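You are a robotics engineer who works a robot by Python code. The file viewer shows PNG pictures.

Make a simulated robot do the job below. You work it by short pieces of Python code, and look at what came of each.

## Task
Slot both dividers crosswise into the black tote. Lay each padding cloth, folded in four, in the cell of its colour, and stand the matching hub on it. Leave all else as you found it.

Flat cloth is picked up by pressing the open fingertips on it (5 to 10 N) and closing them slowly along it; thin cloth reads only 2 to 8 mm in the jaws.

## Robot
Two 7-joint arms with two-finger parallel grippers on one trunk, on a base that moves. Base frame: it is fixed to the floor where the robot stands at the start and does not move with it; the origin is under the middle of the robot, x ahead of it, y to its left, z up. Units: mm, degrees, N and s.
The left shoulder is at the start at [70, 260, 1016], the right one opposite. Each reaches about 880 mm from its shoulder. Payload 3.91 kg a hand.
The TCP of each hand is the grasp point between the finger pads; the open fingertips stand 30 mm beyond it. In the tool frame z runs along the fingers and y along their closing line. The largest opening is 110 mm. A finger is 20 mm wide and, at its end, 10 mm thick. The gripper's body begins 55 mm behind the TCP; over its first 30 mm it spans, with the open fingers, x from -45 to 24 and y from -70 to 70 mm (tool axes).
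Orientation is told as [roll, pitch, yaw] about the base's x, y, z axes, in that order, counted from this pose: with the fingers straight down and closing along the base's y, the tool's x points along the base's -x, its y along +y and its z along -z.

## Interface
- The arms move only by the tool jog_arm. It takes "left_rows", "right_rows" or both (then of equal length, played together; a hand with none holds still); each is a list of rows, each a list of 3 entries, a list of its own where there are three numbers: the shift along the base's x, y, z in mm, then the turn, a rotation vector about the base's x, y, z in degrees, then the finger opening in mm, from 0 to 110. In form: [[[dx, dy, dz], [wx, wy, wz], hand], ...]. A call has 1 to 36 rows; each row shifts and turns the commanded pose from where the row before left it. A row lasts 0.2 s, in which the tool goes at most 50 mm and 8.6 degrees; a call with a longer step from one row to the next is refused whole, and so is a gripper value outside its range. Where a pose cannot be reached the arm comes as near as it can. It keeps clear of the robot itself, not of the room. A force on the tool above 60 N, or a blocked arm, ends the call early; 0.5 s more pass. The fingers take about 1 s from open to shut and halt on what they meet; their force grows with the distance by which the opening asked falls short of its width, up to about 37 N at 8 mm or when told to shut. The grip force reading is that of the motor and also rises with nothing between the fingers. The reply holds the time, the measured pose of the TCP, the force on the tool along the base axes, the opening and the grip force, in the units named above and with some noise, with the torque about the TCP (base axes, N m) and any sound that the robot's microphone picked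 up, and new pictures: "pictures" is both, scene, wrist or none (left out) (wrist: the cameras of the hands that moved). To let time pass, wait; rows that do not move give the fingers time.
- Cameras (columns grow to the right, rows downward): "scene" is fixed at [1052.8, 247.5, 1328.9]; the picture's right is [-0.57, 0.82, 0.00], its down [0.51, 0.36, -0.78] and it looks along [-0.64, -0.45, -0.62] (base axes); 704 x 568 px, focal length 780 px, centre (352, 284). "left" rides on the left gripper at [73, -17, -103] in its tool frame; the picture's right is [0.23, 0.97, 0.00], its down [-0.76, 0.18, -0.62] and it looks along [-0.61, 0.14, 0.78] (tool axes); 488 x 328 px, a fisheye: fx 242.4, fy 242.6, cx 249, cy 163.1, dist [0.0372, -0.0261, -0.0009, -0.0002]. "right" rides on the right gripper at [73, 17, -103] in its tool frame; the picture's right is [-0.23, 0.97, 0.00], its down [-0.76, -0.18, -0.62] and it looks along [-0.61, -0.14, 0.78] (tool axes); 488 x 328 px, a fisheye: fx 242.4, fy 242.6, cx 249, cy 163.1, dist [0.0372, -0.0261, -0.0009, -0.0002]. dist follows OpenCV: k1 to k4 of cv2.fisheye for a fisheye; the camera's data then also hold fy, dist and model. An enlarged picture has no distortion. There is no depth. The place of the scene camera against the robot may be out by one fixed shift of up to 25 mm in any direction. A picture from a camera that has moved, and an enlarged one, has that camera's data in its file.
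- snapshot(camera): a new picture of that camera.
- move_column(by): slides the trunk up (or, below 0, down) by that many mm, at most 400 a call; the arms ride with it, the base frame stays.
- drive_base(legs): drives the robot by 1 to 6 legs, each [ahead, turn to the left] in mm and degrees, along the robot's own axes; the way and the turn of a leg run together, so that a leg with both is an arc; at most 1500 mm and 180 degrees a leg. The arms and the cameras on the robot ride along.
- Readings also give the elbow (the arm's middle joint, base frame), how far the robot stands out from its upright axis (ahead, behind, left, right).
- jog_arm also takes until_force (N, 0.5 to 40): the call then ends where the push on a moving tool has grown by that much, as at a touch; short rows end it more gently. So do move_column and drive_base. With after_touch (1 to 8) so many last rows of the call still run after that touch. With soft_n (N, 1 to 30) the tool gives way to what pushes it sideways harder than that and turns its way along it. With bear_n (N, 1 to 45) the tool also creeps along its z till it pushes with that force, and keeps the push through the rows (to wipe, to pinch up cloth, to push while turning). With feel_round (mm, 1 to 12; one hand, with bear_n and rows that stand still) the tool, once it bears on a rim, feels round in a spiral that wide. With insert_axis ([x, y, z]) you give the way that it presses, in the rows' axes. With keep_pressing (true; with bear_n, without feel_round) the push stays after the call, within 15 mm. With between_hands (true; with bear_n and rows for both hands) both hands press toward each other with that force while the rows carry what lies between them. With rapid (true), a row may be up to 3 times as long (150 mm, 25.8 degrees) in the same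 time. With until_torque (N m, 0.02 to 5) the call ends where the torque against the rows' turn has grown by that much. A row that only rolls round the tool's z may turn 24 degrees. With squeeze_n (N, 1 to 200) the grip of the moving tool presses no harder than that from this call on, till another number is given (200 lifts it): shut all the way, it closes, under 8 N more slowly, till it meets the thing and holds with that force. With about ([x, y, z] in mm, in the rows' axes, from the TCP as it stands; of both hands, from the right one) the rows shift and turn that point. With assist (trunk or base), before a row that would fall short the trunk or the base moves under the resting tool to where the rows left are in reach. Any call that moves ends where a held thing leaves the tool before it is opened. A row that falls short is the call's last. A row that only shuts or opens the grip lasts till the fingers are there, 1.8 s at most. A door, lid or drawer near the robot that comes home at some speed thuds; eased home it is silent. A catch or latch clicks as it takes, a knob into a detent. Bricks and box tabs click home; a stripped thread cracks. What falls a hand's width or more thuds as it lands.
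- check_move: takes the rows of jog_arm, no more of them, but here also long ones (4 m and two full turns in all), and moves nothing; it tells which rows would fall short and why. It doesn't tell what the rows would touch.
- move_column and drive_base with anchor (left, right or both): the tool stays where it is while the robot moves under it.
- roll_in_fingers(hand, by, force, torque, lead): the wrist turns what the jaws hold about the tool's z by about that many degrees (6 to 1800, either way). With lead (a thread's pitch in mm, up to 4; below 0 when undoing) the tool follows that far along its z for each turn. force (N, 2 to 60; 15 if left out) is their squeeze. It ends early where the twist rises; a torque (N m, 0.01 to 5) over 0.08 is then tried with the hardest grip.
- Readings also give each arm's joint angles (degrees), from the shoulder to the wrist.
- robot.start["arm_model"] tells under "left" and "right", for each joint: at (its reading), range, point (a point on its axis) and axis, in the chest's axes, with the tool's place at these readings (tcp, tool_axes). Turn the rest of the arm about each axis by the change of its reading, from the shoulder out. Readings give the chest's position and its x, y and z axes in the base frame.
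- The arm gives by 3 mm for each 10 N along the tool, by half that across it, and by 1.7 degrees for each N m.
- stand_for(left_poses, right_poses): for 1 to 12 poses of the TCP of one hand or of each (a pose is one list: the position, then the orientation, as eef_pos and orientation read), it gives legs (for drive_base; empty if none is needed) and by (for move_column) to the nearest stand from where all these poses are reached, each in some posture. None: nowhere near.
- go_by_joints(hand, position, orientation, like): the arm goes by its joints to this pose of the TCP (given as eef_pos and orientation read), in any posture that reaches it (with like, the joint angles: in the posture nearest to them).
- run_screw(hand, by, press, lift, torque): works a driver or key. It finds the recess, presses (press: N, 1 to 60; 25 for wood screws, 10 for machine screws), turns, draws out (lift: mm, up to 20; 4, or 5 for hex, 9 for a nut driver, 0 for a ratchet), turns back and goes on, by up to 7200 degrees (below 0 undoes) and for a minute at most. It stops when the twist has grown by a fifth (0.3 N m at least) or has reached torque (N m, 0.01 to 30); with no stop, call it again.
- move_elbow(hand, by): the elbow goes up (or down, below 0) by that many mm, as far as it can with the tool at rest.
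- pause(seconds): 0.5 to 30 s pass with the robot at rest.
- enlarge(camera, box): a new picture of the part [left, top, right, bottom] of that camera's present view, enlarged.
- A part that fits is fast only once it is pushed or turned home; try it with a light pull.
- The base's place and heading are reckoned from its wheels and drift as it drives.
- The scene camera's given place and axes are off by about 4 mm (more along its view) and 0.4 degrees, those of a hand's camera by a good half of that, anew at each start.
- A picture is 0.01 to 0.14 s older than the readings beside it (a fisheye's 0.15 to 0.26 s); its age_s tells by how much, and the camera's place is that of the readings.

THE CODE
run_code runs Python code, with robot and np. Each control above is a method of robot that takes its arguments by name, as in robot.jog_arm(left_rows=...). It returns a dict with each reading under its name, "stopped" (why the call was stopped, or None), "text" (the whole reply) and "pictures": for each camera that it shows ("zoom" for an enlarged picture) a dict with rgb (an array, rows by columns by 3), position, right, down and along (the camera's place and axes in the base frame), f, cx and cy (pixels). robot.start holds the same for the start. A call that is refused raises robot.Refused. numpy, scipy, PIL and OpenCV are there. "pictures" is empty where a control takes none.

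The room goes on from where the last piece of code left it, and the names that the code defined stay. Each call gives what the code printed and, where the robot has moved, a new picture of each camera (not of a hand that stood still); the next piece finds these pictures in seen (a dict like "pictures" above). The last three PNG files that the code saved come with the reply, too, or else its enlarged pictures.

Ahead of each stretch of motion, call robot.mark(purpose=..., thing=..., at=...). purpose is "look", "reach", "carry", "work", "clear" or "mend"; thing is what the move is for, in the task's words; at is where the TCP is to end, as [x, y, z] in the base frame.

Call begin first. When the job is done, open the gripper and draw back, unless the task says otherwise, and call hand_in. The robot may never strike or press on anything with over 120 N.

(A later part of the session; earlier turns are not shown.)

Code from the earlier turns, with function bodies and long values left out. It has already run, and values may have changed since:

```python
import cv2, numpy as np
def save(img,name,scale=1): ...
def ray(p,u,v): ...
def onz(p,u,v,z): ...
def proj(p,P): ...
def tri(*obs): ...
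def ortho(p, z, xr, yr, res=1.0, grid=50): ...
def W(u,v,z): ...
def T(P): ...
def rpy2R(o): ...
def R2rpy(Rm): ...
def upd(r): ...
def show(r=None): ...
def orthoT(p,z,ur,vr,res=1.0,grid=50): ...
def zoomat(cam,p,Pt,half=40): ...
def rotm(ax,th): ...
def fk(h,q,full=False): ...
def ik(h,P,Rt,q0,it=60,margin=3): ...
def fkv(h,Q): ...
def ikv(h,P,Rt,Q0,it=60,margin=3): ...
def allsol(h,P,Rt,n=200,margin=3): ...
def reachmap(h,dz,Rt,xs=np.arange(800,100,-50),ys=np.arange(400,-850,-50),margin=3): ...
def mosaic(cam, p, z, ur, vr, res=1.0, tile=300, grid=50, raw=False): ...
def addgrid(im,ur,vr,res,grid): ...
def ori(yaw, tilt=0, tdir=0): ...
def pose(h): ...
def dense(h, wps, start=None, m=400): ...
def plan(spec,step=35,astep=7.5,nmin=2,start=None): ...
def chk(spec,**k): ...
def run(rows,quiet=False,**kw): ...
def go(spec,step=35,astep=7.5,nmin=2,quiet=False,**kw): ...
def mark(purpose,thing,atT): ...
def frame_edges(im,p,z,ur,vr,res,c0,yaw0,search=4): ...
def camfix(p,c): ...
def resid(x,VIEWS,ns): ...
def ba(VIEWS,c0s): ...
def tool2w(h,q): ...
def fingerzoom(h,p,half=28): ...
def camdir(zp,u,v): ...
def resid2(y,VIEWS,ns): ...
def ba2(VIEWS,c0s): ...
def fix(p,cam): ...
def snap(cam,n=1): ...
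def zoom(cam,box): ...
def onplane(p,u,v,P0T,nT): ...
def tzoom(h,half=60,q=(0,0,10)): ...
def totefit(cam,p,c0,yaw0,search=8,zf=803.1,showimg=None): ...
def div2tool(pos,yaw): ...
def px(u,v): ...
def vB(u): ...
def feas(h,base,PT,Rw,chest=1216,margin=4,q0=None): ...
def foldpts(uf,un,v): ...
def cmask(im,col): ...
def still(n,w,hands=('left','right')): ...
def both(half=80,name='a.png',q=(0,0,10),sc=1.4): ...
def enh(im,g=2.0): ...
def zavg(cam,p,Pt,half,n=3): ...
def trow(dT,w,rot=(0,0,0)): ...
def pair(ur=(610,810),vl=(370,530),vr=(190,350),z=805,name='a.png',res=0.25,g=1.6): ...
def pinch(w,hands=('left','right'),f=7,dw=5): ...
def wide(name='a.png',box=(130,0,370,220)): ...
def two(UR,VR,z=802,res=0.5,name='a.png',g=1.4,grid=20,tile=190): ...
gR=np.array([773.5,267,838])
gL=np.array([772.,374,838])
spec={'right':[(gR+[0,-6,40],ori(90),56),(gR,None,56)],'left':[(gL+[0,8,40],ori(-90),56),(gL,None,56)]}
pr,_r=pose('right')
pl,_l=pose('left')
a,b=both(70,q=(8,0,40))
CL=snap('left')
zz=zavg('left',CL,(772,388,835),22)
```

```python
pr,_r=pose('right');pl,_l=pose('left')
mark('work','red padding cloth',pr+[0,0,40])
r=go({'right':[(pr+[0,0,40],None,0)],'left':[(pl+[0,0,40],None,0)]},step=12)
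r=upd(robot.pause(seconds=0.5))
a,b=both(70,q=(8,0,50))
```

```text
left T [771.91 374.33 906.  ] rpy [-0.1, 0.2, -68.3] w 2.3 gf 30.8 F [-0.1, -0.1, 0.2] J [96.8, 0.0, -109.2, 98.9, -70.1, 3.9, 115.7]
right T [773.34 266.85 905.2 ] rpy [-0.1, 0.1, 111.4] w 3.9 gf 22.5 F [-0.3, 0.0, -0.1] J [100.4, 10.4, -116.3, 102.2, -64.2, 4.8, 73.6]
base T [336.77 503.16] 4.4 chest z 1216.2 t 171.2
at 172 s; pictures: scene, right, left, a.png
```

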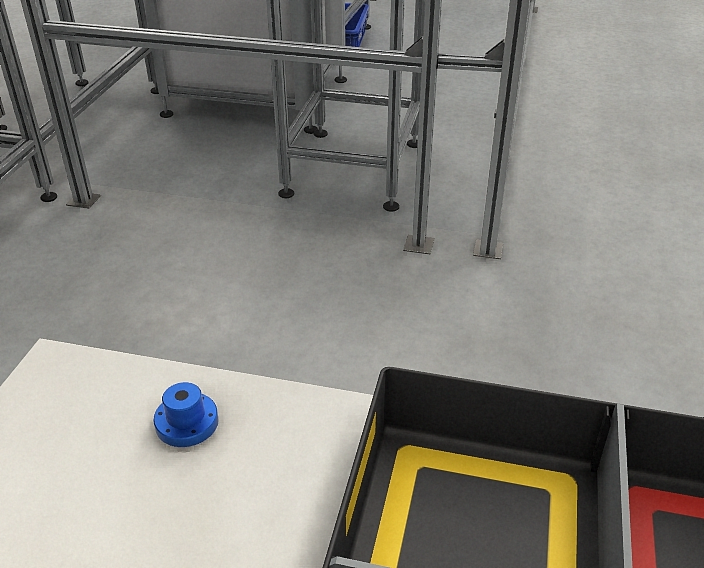

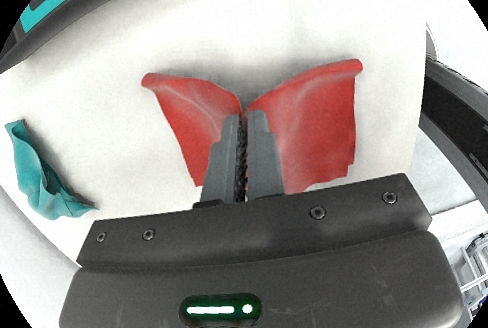

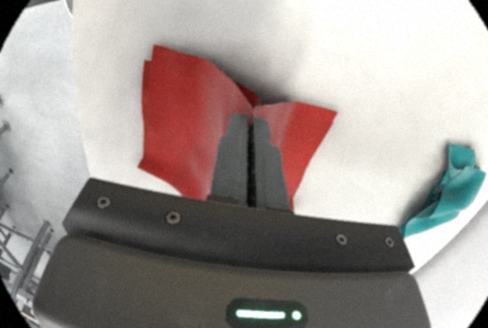

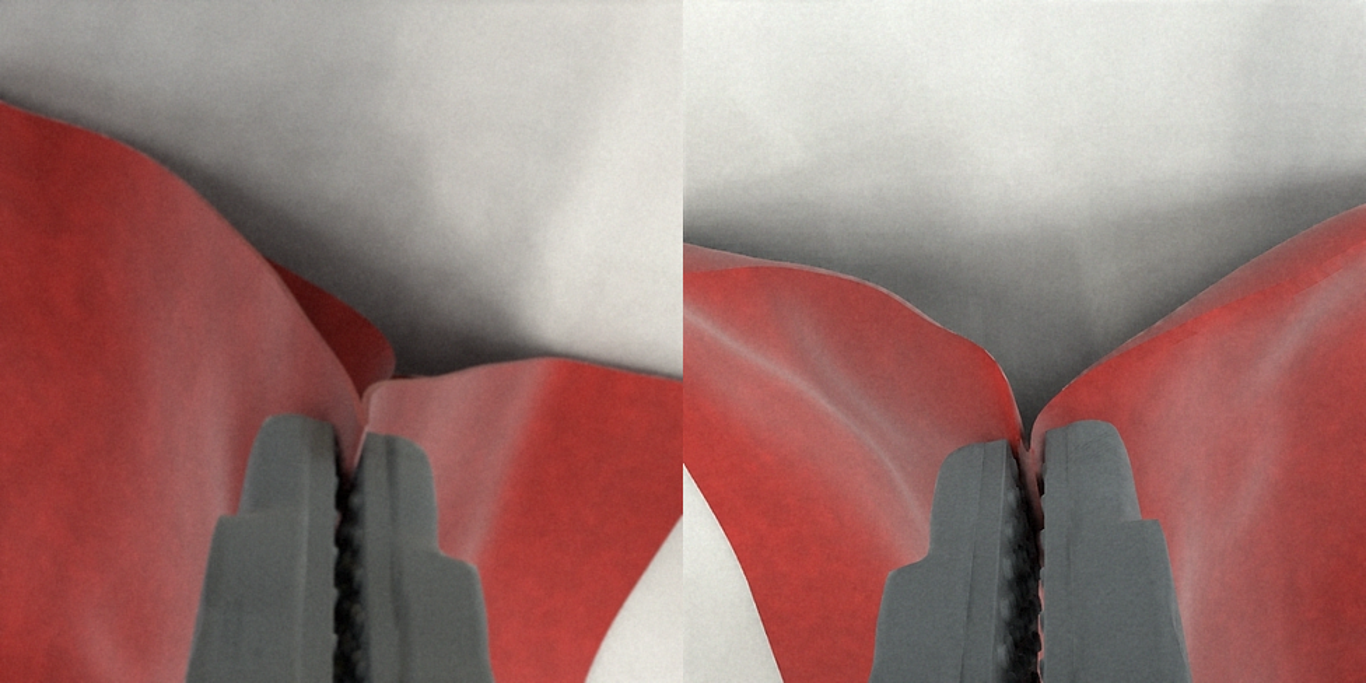

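```python
pr,_r=pose('right');pl,_l=pose('left')
mark('mend','red padding cloth',pl+[0,0,-42])
r=go({'right':[(pr+[0,0,-36],None,0)],'left':[(pl+[0,0,-42],None,0)]},step=12)
r=upd(robot.pause(seconds=0.5))
a,b=both(70,q=(8,0,40))
mm=two((650,900),(230,420),res=0.3,grid=20,name='b.png')
```

```text
left T [772.28 374.18 863.5 ] rpy [-0.1, 0.2, -68.4] w 2.3 gf 30.8 F [0.2, 0.0, 0.6] J [92.7, -1.0, -112.9, 95.9, -67.0, 0.5, 113.6]
right T [773.23 267.11 869.6 ] rpy [-0.1, 0.1, 111.4] w 3.9 gf 22.7 F [-0.2, 0.0, 0.2] J [96.8, 9.4, -118.9, 99.7, -61.6, 1.9, 72.1]
base T [336.77 503.16] 4.4 chest z 1216.6 t 173.1
at 174 s; pictures: scene, right, left, a.png, b.png
```

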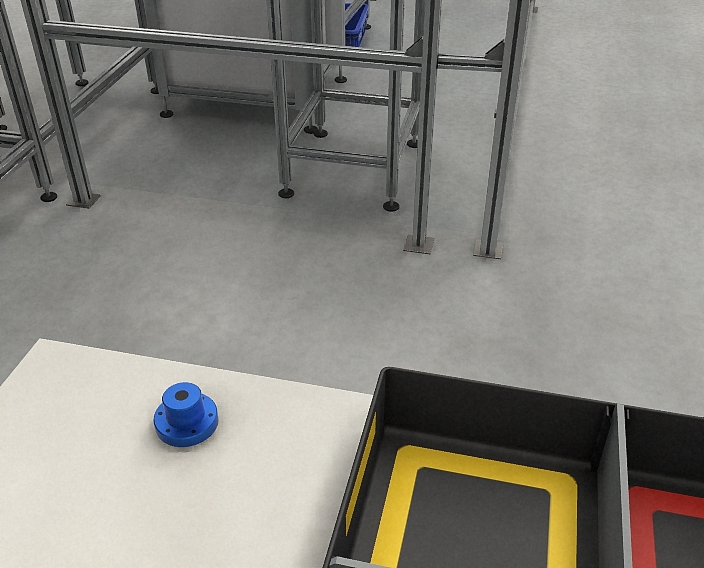

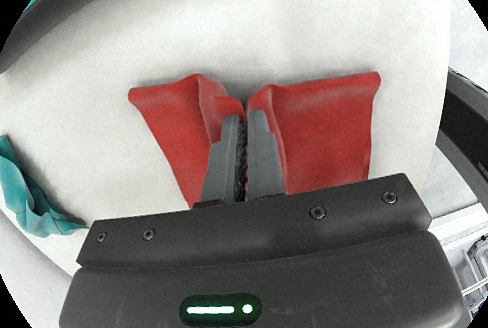

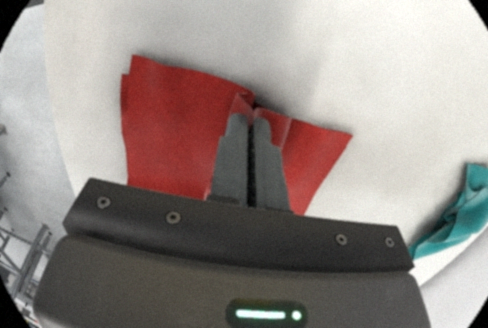

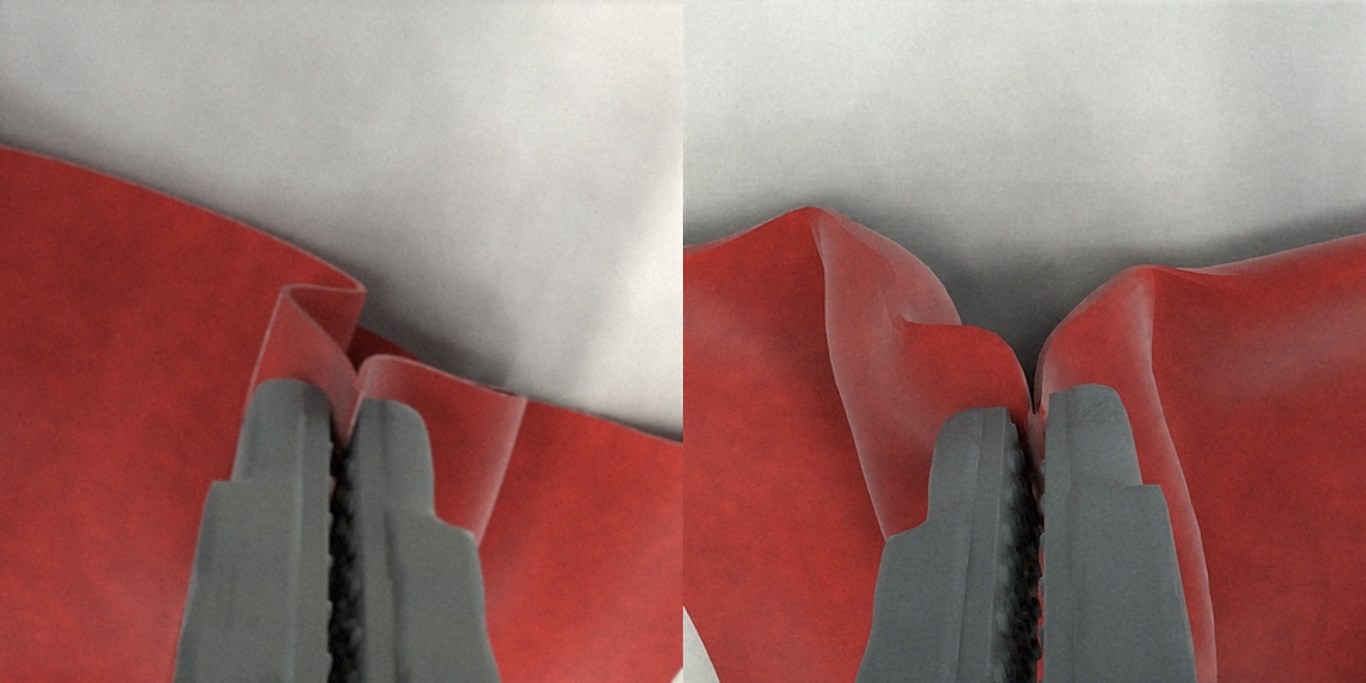

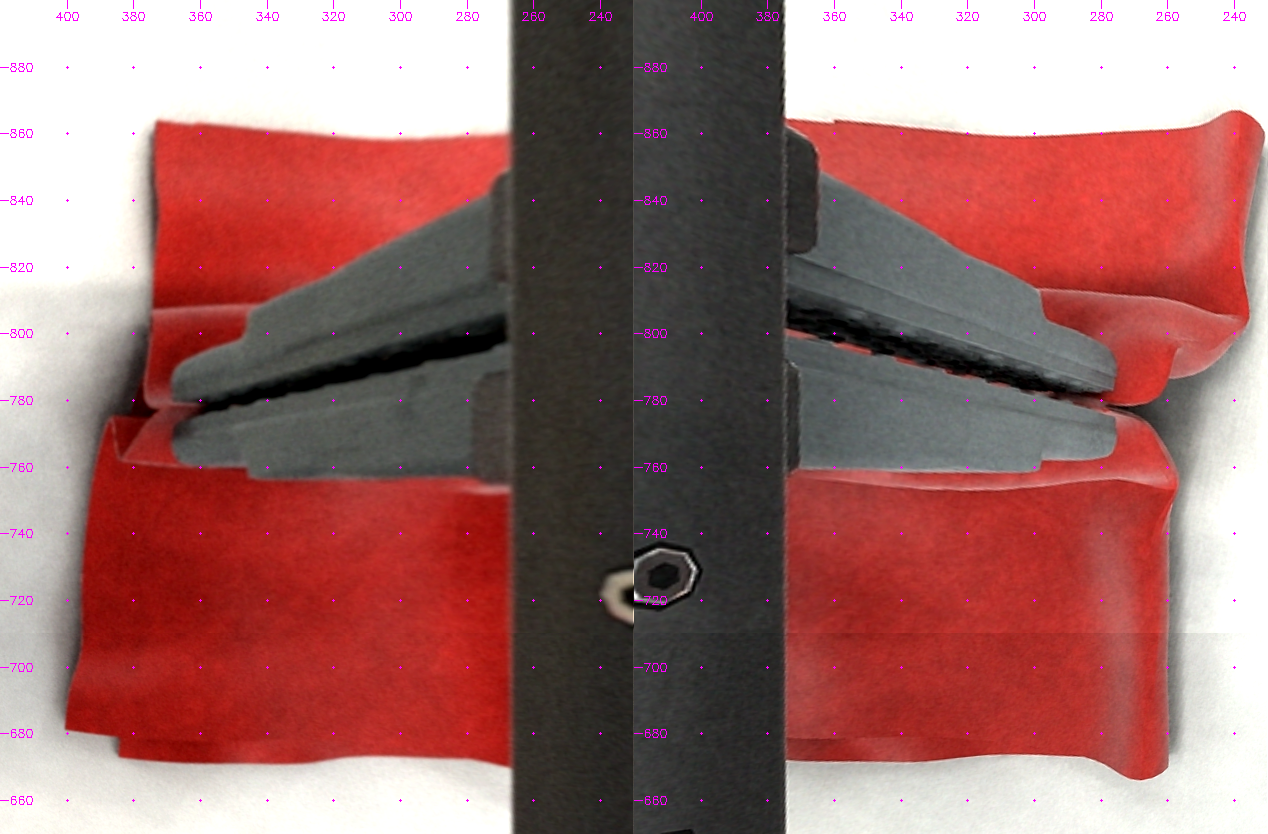

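```python
CL=snap('left');CR=snap('right')
def shifted(p,dT): q=dict(p);q['position']=p['position']+W(*dT);return q
qL=shifted(CL,(-1.1,-0.6,-31));qR=shifted(CR,(0.3,0.7,-37.6))
print('after pinch',T(onz(qL,70,73,803)),T(onz(qL,403,158,803)),T(onz(qR,79,135,808)),T(onz(qR,436,88,808)))
qL=shifted(CL,(-0.4,-0.3,2.8));qR=shifted(CR,(0,0,-3.9))
print('35 lift',T(onz(qL,100,57,803)),T(onz(qL,378,144,803)),T(onz(qR,104,102,808)),T(onz(qR,406,73,808)))
zz=zavg('left',CL,(772,388,825),30);save(enh(zz['rgb'],2),'a.png',2)
```

```text
after pinch [647.05 393.46 803.  ] [894.99 380.96 803.  ] [892.51 239.67 808.  ] [644.83 258.81 808.  ]
35 lift [652.17 395.07 803.  ] [893.35 370.55 803.  ] [882.99 231.45 808.  ] [648.69 259.71 808.  ]
at 174 s; pictures: a.png
```

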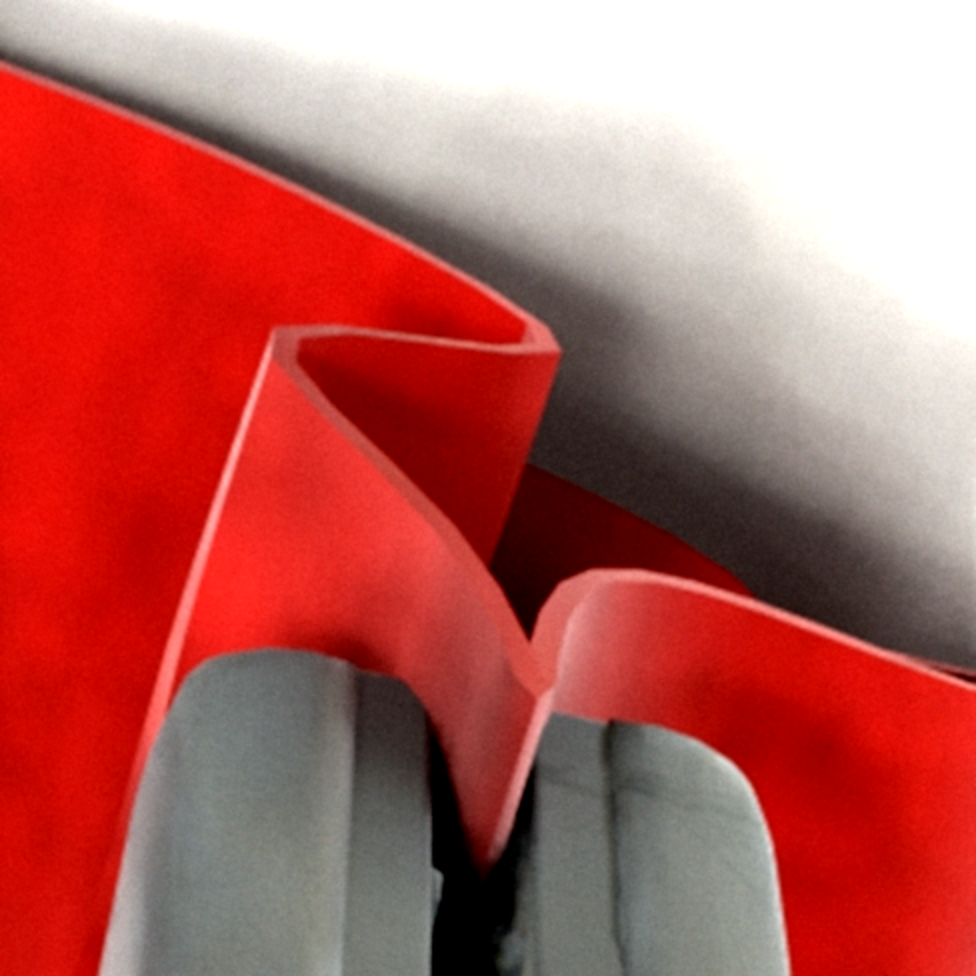

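```python
mark('mend','red padding cloth',(774,371,846))
r=go({'right':[((773.3,267,893),None,0)],'left':[((772.5,374,895),None,0)]},step=14,quiet=True)
r=run({'left_rows':[trow((0,0,0),30)]},quiet=True)
r=go({'right':[((773.3,267,882),None,0)],'left':[((775,371,846),None,30)]},step=10)
r=upd(robot.pause(seconds=0.5))
a,b=both(55,q=(8,0,20))
```

```text
left T [775.55 371.59 846.2 ] rpy [-0.1, 0.2, -68.4] w 30.4 gf 0.0 F [0.1, 0.1, 0.6] J [91.0, -1.7, -114.6, 93.3, -65.4, -0.2, 111.9]
right T [773.47 267.45 882.3 ] rpy [-0.1, 0.1, 111.4] w 3.9 gf 22.7 F [0.1, 0.2, 0.0] J [97.9, 9.8, -117.8, 100.6, -62.7, 2.8, 72.6]
base T [336.77 503.16] 4.4 chest z 1217.0 t 177.3
at 178 s; pictures: scene, right, left, a.png
```

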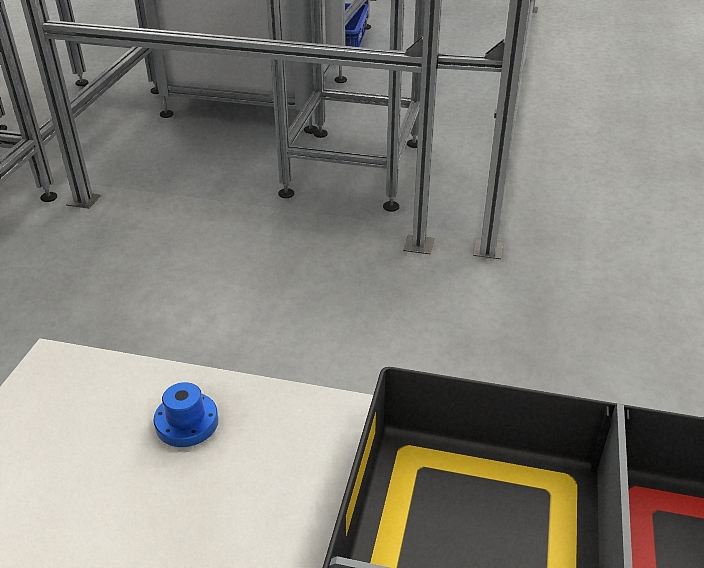

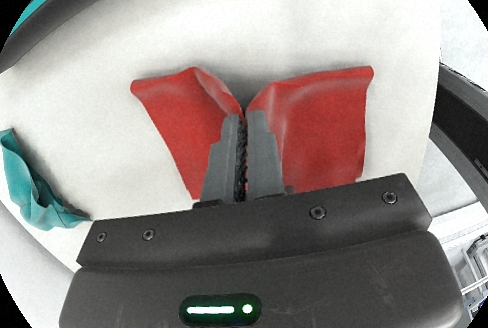

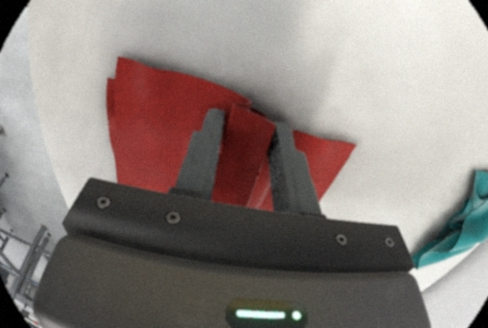

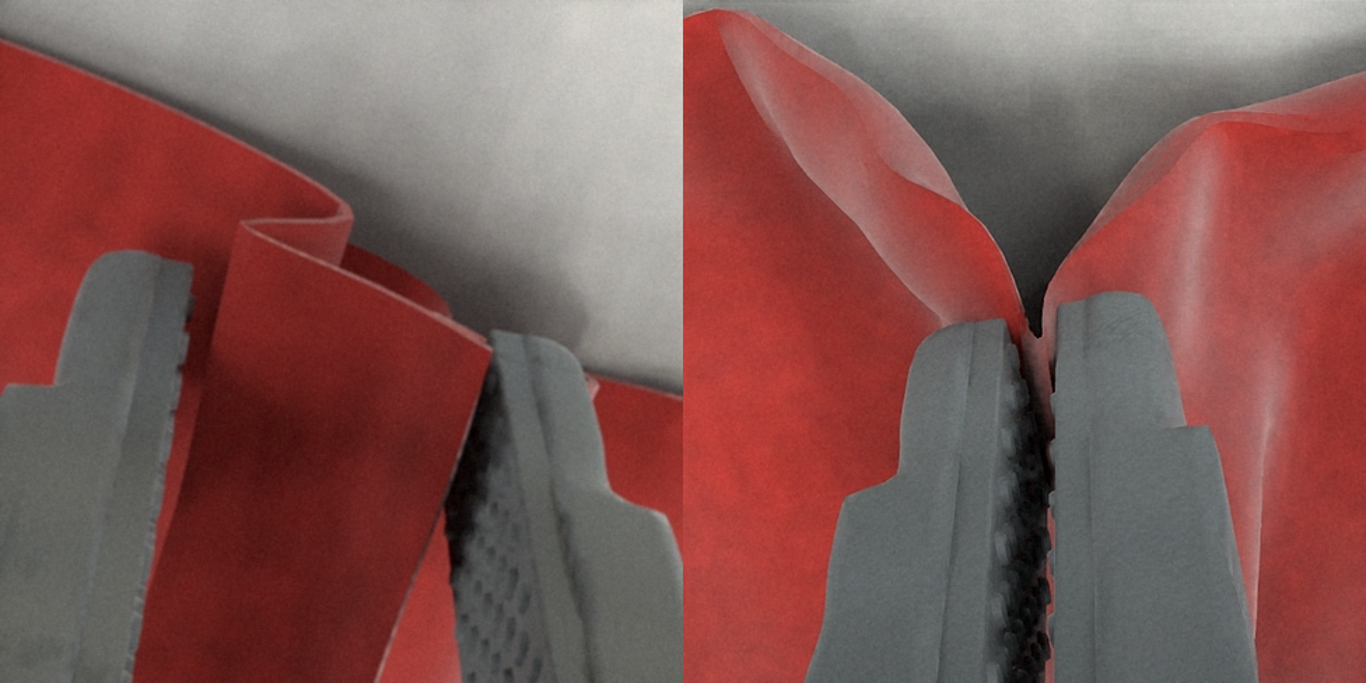

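```python
r=go({'right':[((773.3,267,874),None,0)],'left':[((775,369,839),None,34)]},step=10,quiet=True)
r=run(still(5,34,('left',)),bear_n=6)
r=run(still(0,[28,22,16,10,5,0,0],('left',)),bear_n=6)
a,b=both(55,q=(8,0,20))
```

```text
left T [774.69 368.6  833.9 ] rpy [0.0, 0.0, -68.4] w 34.3 gf 0.1 F [0.5, -1.2, 5.1] J [89.5, -2.3, -115.3, 91.7, -64.8, -1.2, 111.1]
right T [772.58 266.83 873.8 ] rpy [-0.2, 0.1, 111.4] w 3.9 gf 22.4 F [0.0, -0.1, 0.1] J [96.9, 9.7, -118.2, 100.1, -62.3, 2.0, 72.2]
base T [336.77 503.16] 4.4 chest z 1217.1 t 180.0
left T [775.1  368.55 834.  ] rpy [0.2, 0.2, -68.3] w 5.7 gf 5.3 F [1.6, -0.3, 6.0] J [89.6, -2.5, -115.3, 91.6, -65.0, -1.2, 111.2]
right T [772.62 266.92 873.9 ] rpy [-0.1, 0.1, 111.4] w 3.9 gf 22.6 F [0.0, 0.0, 0.2] J [96.9, 9.7, -118.2, 100.1, -62.3, 2.0, 72.2]
base T [336.77 503.16] 4.4 chest z 1217.0 t 187.6
at 188 s; pictures: scene, right, left, a.png
```

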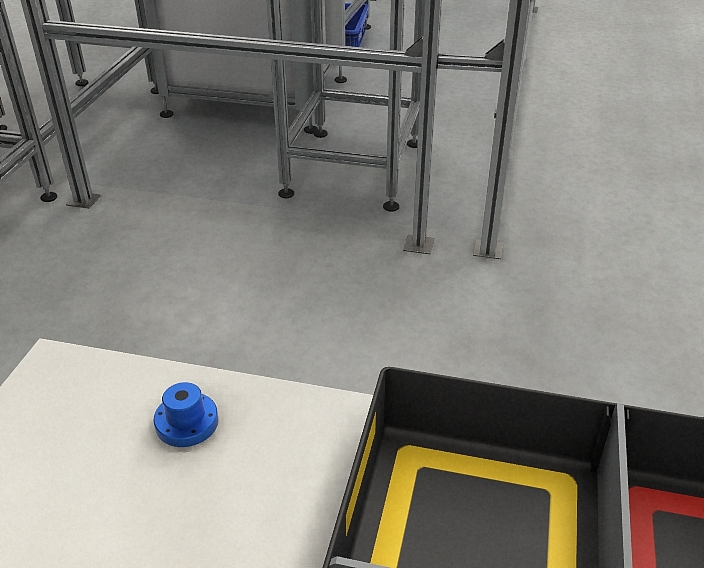

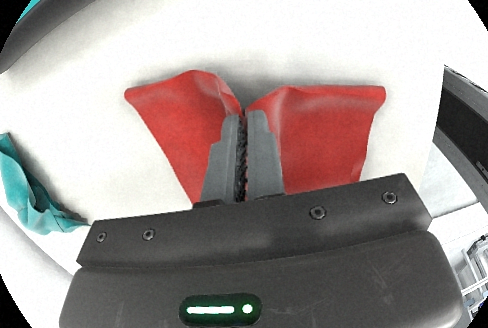

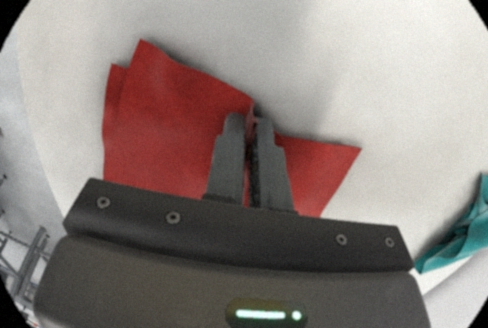

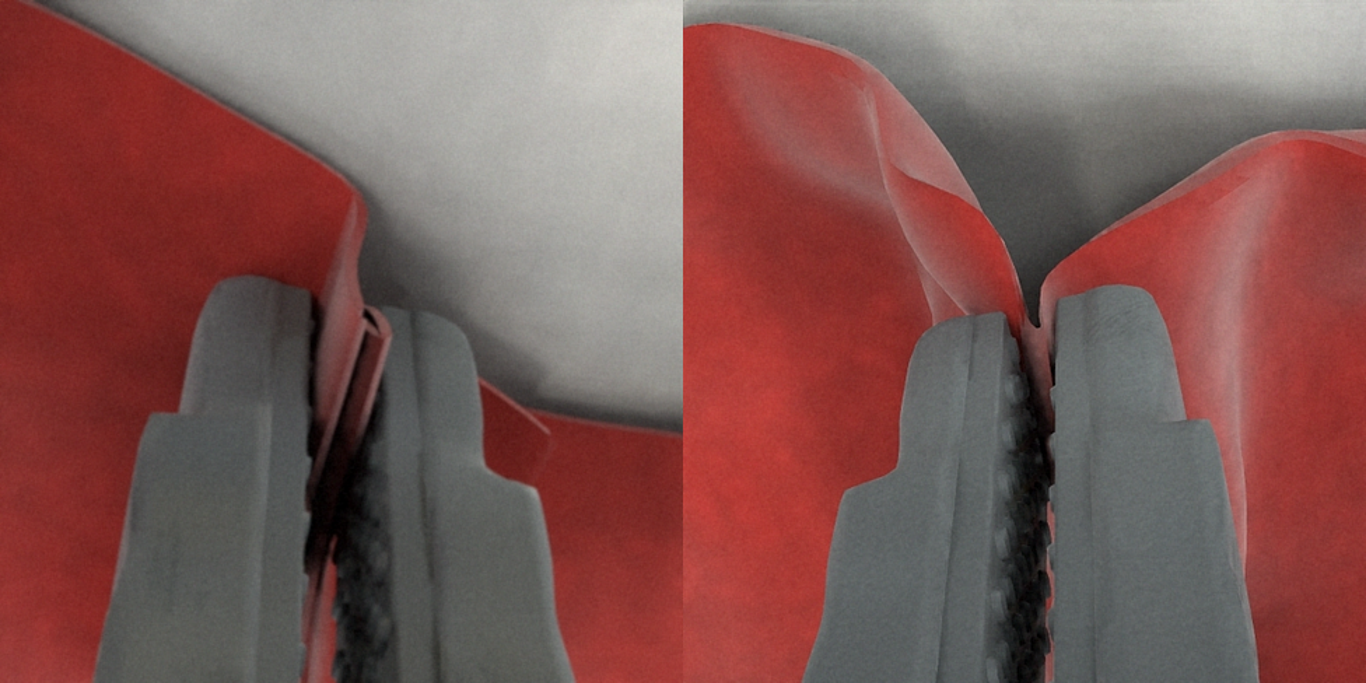

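```python
r=run({'left_rows':[trow((0,0,0),0)]*2})
pr,_r=pose('right');pl,_l=pose('left')
r=go({'right':[(pr+[0,0,22],None,0)],'left':[(pl+[0,0,45],None,0)]},step=12)
r=upd(robot.pause(seconds=0.5))
a,b=both(75,q=(8,0,45))
```

```text
left T [775.1  368.55 834.  ] rpy [0.2, 0.2, -68.3] w 5.7 gf 4.7 F [1.8, -0.7, 6.1] J [89.6, -2.5, -115.3, 91.6, -65.0, -1.2, 111.2]
right T [772.62 266.92 873.9 ] rpy [-0.1, 0.1, 111.4] w 3.9 gf 23.0 F [-0.1, 0.0, 0.1] J [96.9, 9.7, -118.2, 100.1, -62.3, 2.0, 72.2]
base T [336.77 503.16] 4.4 chest z 1217.0 t 188.1
left T [774.8  369.42 877.8 ] rpy [0.1, 0.3, -68.3] w 3.9 gf 36.6 F [0.0, 0.0, -0.1] J [93.9, -1.3, -111.6, 95.5, -68.3, 1.9, 113.7]
right T [773.21 266.8  895.6 ] rpy [-0.1, 0.1, 111.4] w 3.9 gf 23.0 F [0.0, 0.0, 0.0] J [100.0, 9.8, -118.0, 101.7, -62.5, 4.4, 73.5]
base T [336.77 503.16] 4.4 chest z 1216.6 t 189.4
at 190 s; pictures: scene, right, left, a.png
```

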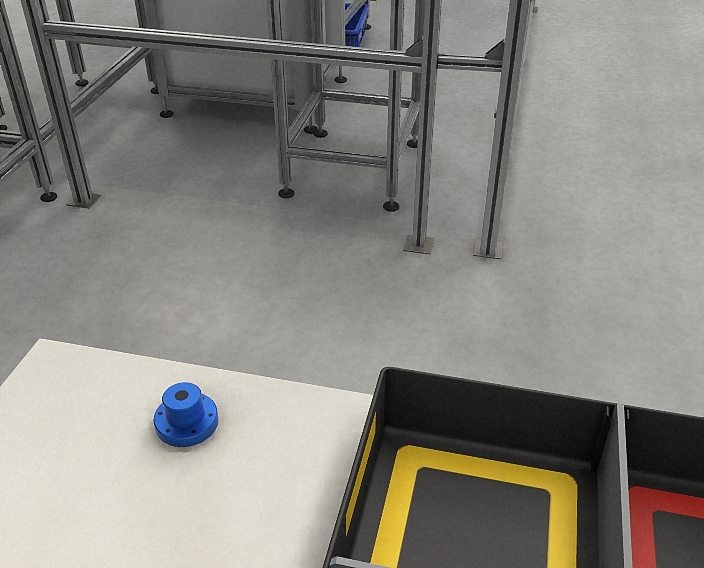

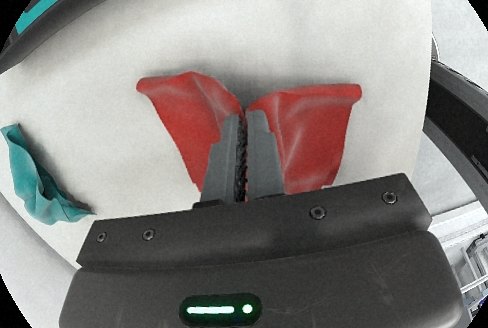

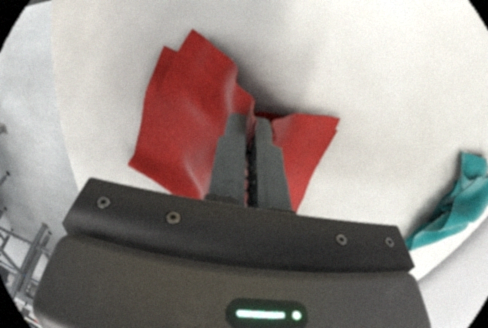

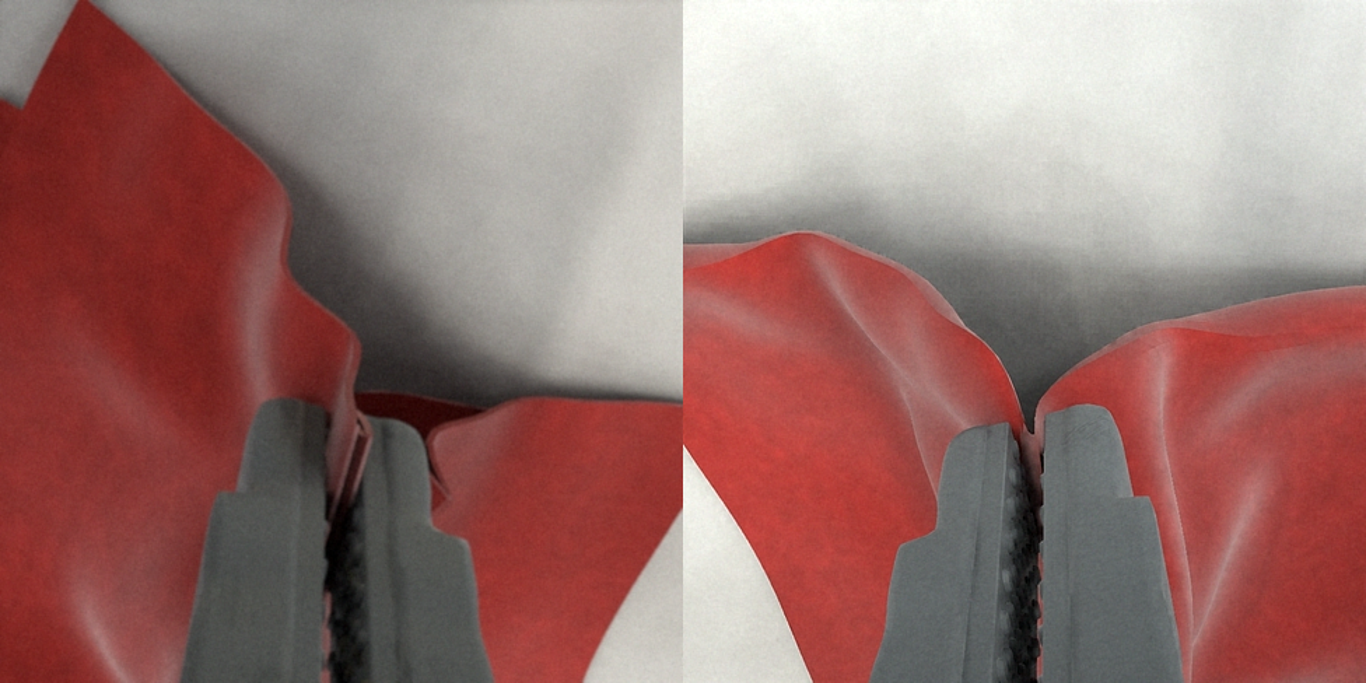

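```python
mark('mend','red padding cloth',(690,325,836))
r=go({'right':[((773,264,858),None,0)],'left':[((775,366,846),None,0)]},step=14,quiet=True)
r=run(still(1,40),quiet=True)
spec={'right':[((773,262,905),None,50),((735,275,935),ori(135),70),((700,320,935),ori(180),84)],'left':[((777,375,905),None,50),((840,390,940),ori(-135),70),((860,320,940),ori(-180),84)]}
chk(spec)
r=go(spec,step=30)
r=upd(robot.pause(seconds=0.5))
mm=two((640,910),(200,440),res=0.35,grid=20)
```

```text
14 rows: every row is in reach
left T [859.69 319.78 940.5 ] rpy [0.0, 0.1, -158.5] w 82.9 gf 0.0 F [-0.1, 0.4, 0.1] J [106.1, -9.7, -124.8, 74.3, -57.2, 24.9, 13.5]
right T [700.7  320.25 934.4 ] rpy [0.1, 0.1, -158.3] w 84.0 gf 0.1 F [0.1, -0.2, 0.1] J [108.7, 4.2, -118.6, 119.5, -57.8, 3.6, 4.4]
base T [336.77 503.16] 4.4 chest z 1216.3 t 195.5
at 196 s; pictures: scene, right, left, a.png
```

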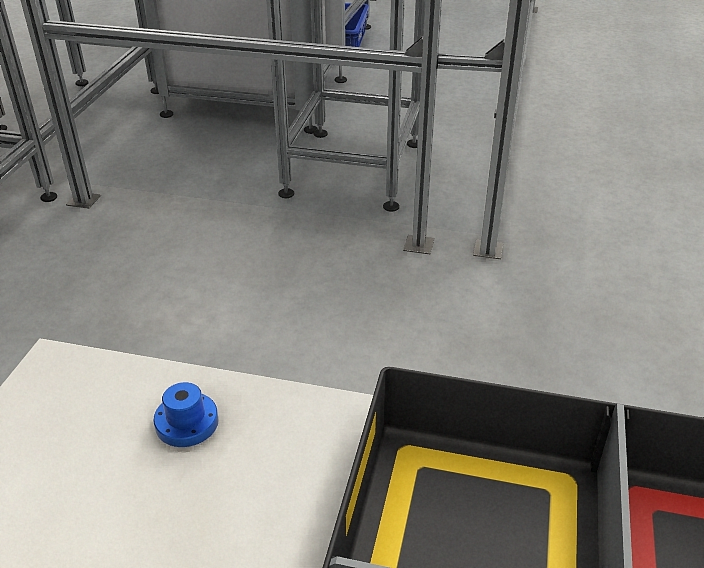

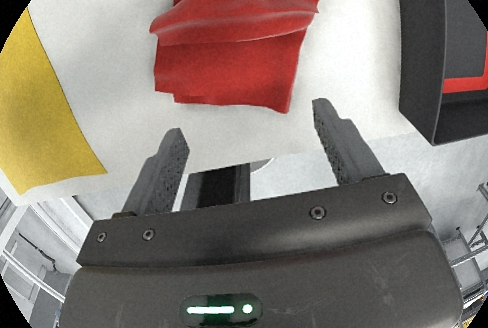

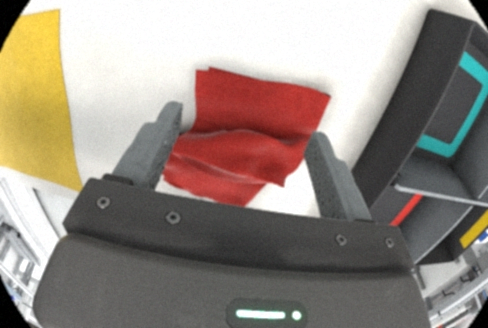

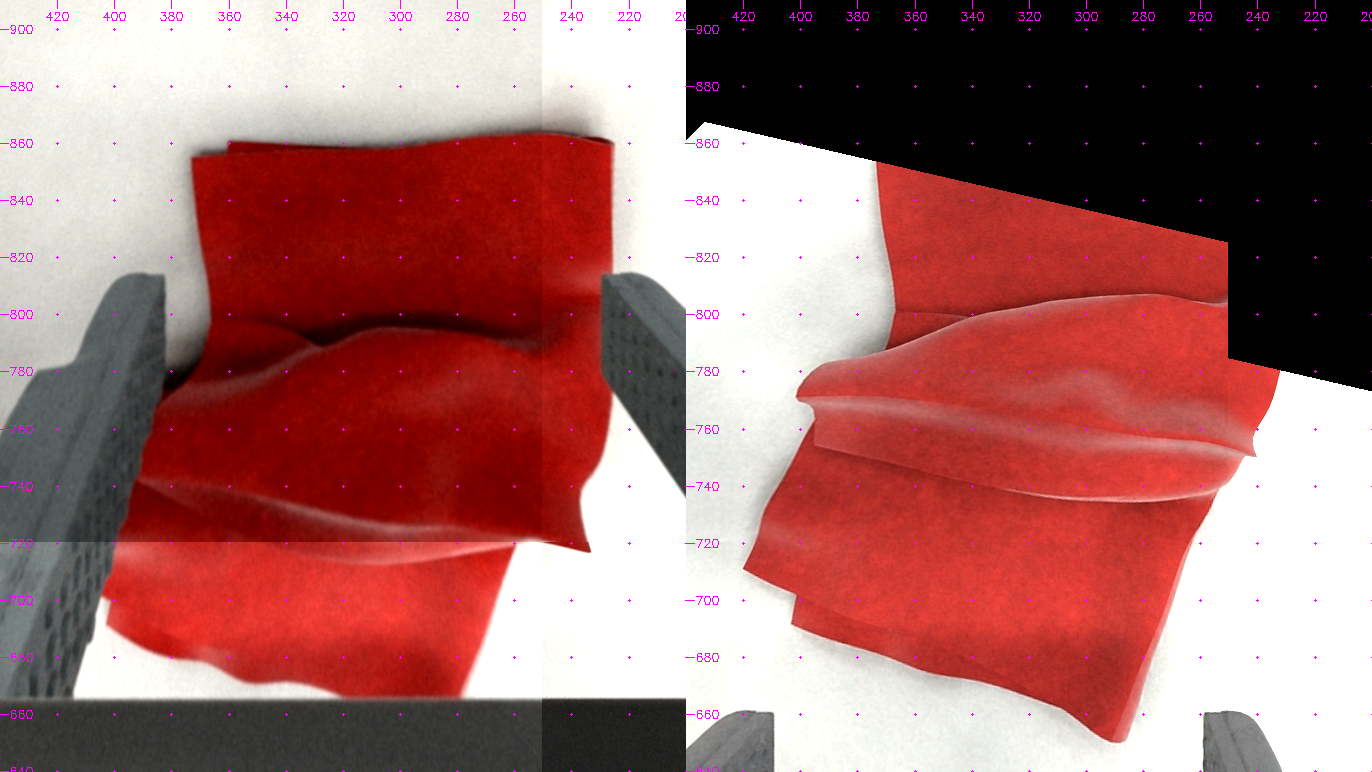

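```python
spec={'right':[((692,339,880),ori(162),96),((692,340,837),ori(160),96)],'left':[((848,302,880),ori(-181),100),((844,298,837),ori(-181),100)]};chk(spec)
mark('mend','red padding cloth',(641,322,833))
r=go(spec,step=28,quiet=True)
r=run({'right_rows':[trow((0,0,0),96)]*5,'left_rows':[trow((0,0,0),100)]*5},bear_n=4)
n=10
r=run({'right_rows':[trow((-5.1,-1.6,0),96,(0,0,2))]*n,'left_rows':[trow((5.2,2.6,0),100,(0,0,0.1))]*n},bear_n=4)
mm=two((600,940),(210,430),res=0.35,grid=20)
```

```text
4 rows: every row is in reach
left T [844.32 298.34 836.3 ] rpy [0.1, -0.2, -159.7] w 99.8 gf 0.1 F [-0.4, 0.1, 4.6] J [90.3, -14.0, -122.6, 61.2, -60.6, 15.6, 5.1]
right T [691.34 340.62 832.8 ] rpy [-0.1, 0.2, -178.2] w 95.7 gf 0.0 F [0.7, 0.0, 2.7] J [94.7, -0.6, -124.0, 112.2, -56.4, -7.9, 21.6]
base T [336.77 503.16] 4.4 chest z 1216.7 t 198.9
left T [896.87 324.31 832.6 ] rpy [-0.1, -0.6, -158.7] w 99.8 gf 0.0 F [-0.9, 0.0, 3.6] J [89.5, -12.2, -126.4, 52.9, -59.5, 21.1, -2.3]
right T [640.2  324.19 832.8 ] rpy [0.0, 0.0, -158.4] w 95.7 gf 0.0 F [0.7, 0.4, 3.0] J [94.8, 0.9, -126.2, 123.0, -56.2, -14.4, 8.9]
base T [336.77 503.16] 4.4 chest z 1216.6 t 201.6
at 202 s; pictures: scene, right, left, a.png
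```

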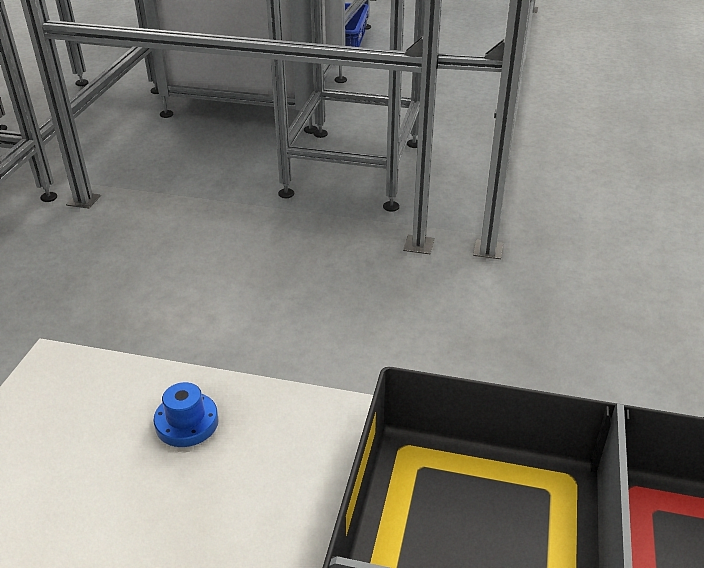

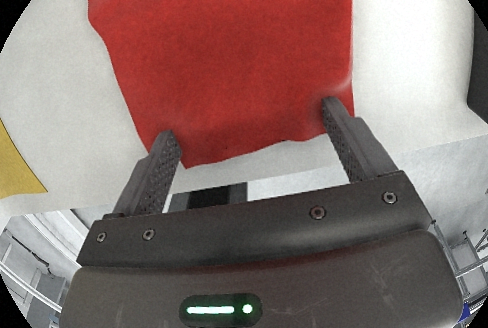

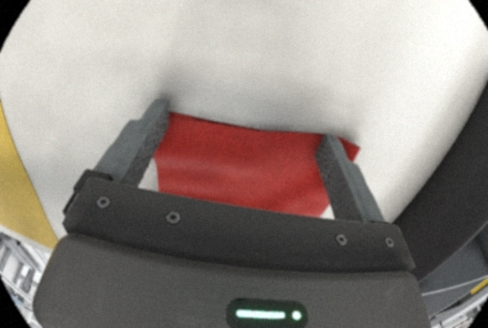

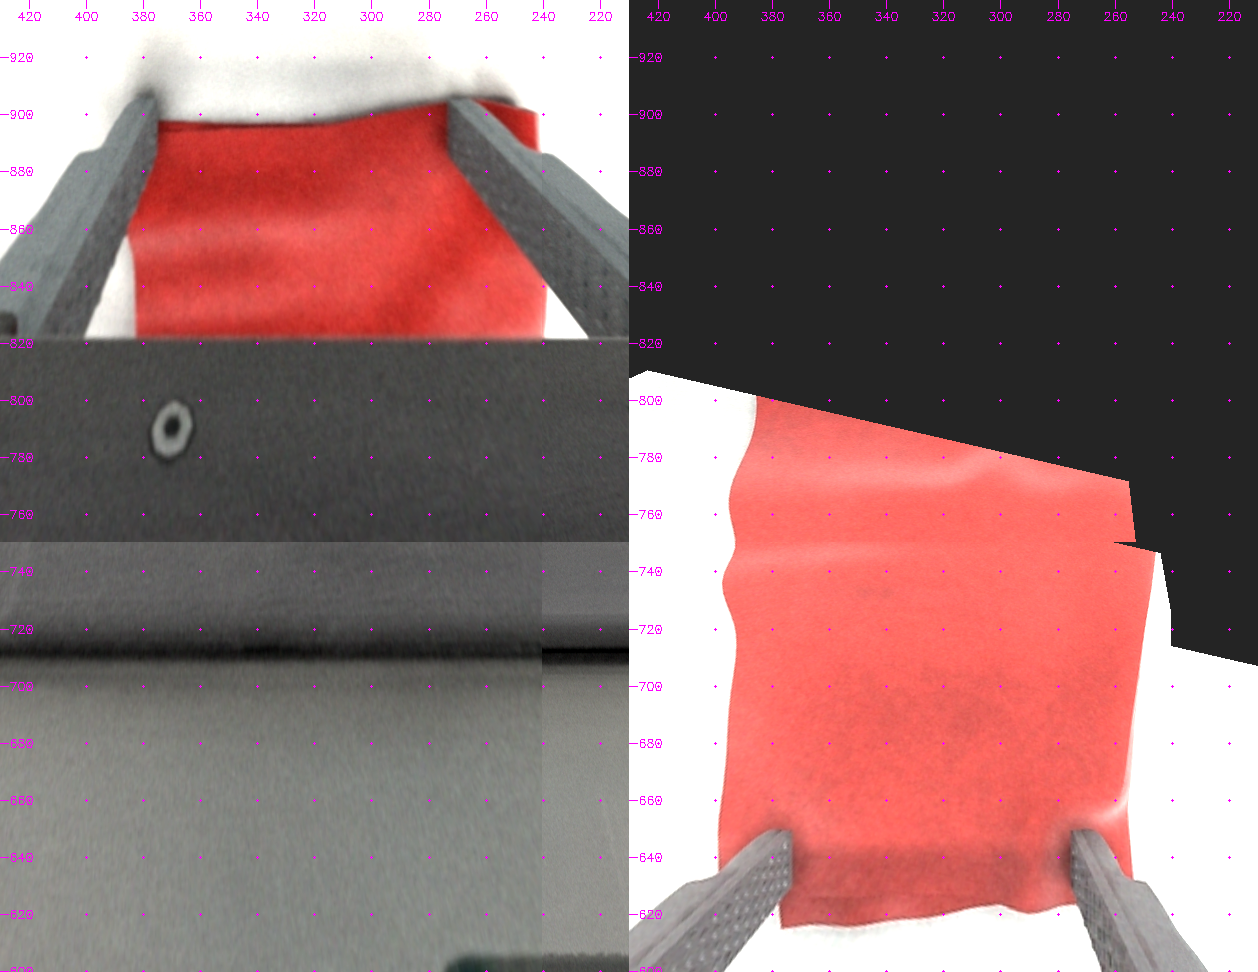

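```python
mark('reach','red padding cloth',(762,257,838))
spec={'right':[((642,322,870),None,96),((690,250,925),ori(135),100),((762,225,930),ori(90),104)],'left':[((895,326,870),None,100),((840,400,925),ori(-135),100),((762,420,930),ori(-90),104)]};chk(spec)
r=go(spec,step=32)
r=upd(robot.pause(seconds=0.5))
mm=two((590,930),(200,440),res=0.36,grid=20)
CL=snap('left');zz=zavg('left',CL,(762,385,805),60);save(enh(zz['rgb'],2),'b.png',2)
```

```text
14 rows: every row is in reach
left T [761.81 420.27 928.5 ] rpy [0.1, 0.1, -68.2] w 103.0 gf 0.1 F [0.1, 0.2, 0.4] J [100.7, 5.9, -109.9, 111.1, -68.8, 3.3, 121.4]
right T [761.14 224.9  927.8 ] rpy [0.0, 0.0, 111.9] w 104.8 gf 0.0 F [-0.1, 0.1, -0.2] J [105.5, 15.9, -120.1, 107.1, -61.3, 7.0, 71.5]
base T [336.77 503.16] 4.4 chest z 1218.0 t 204.8
at 205 s; pictures: scene, right, left, a.png, b.png
```

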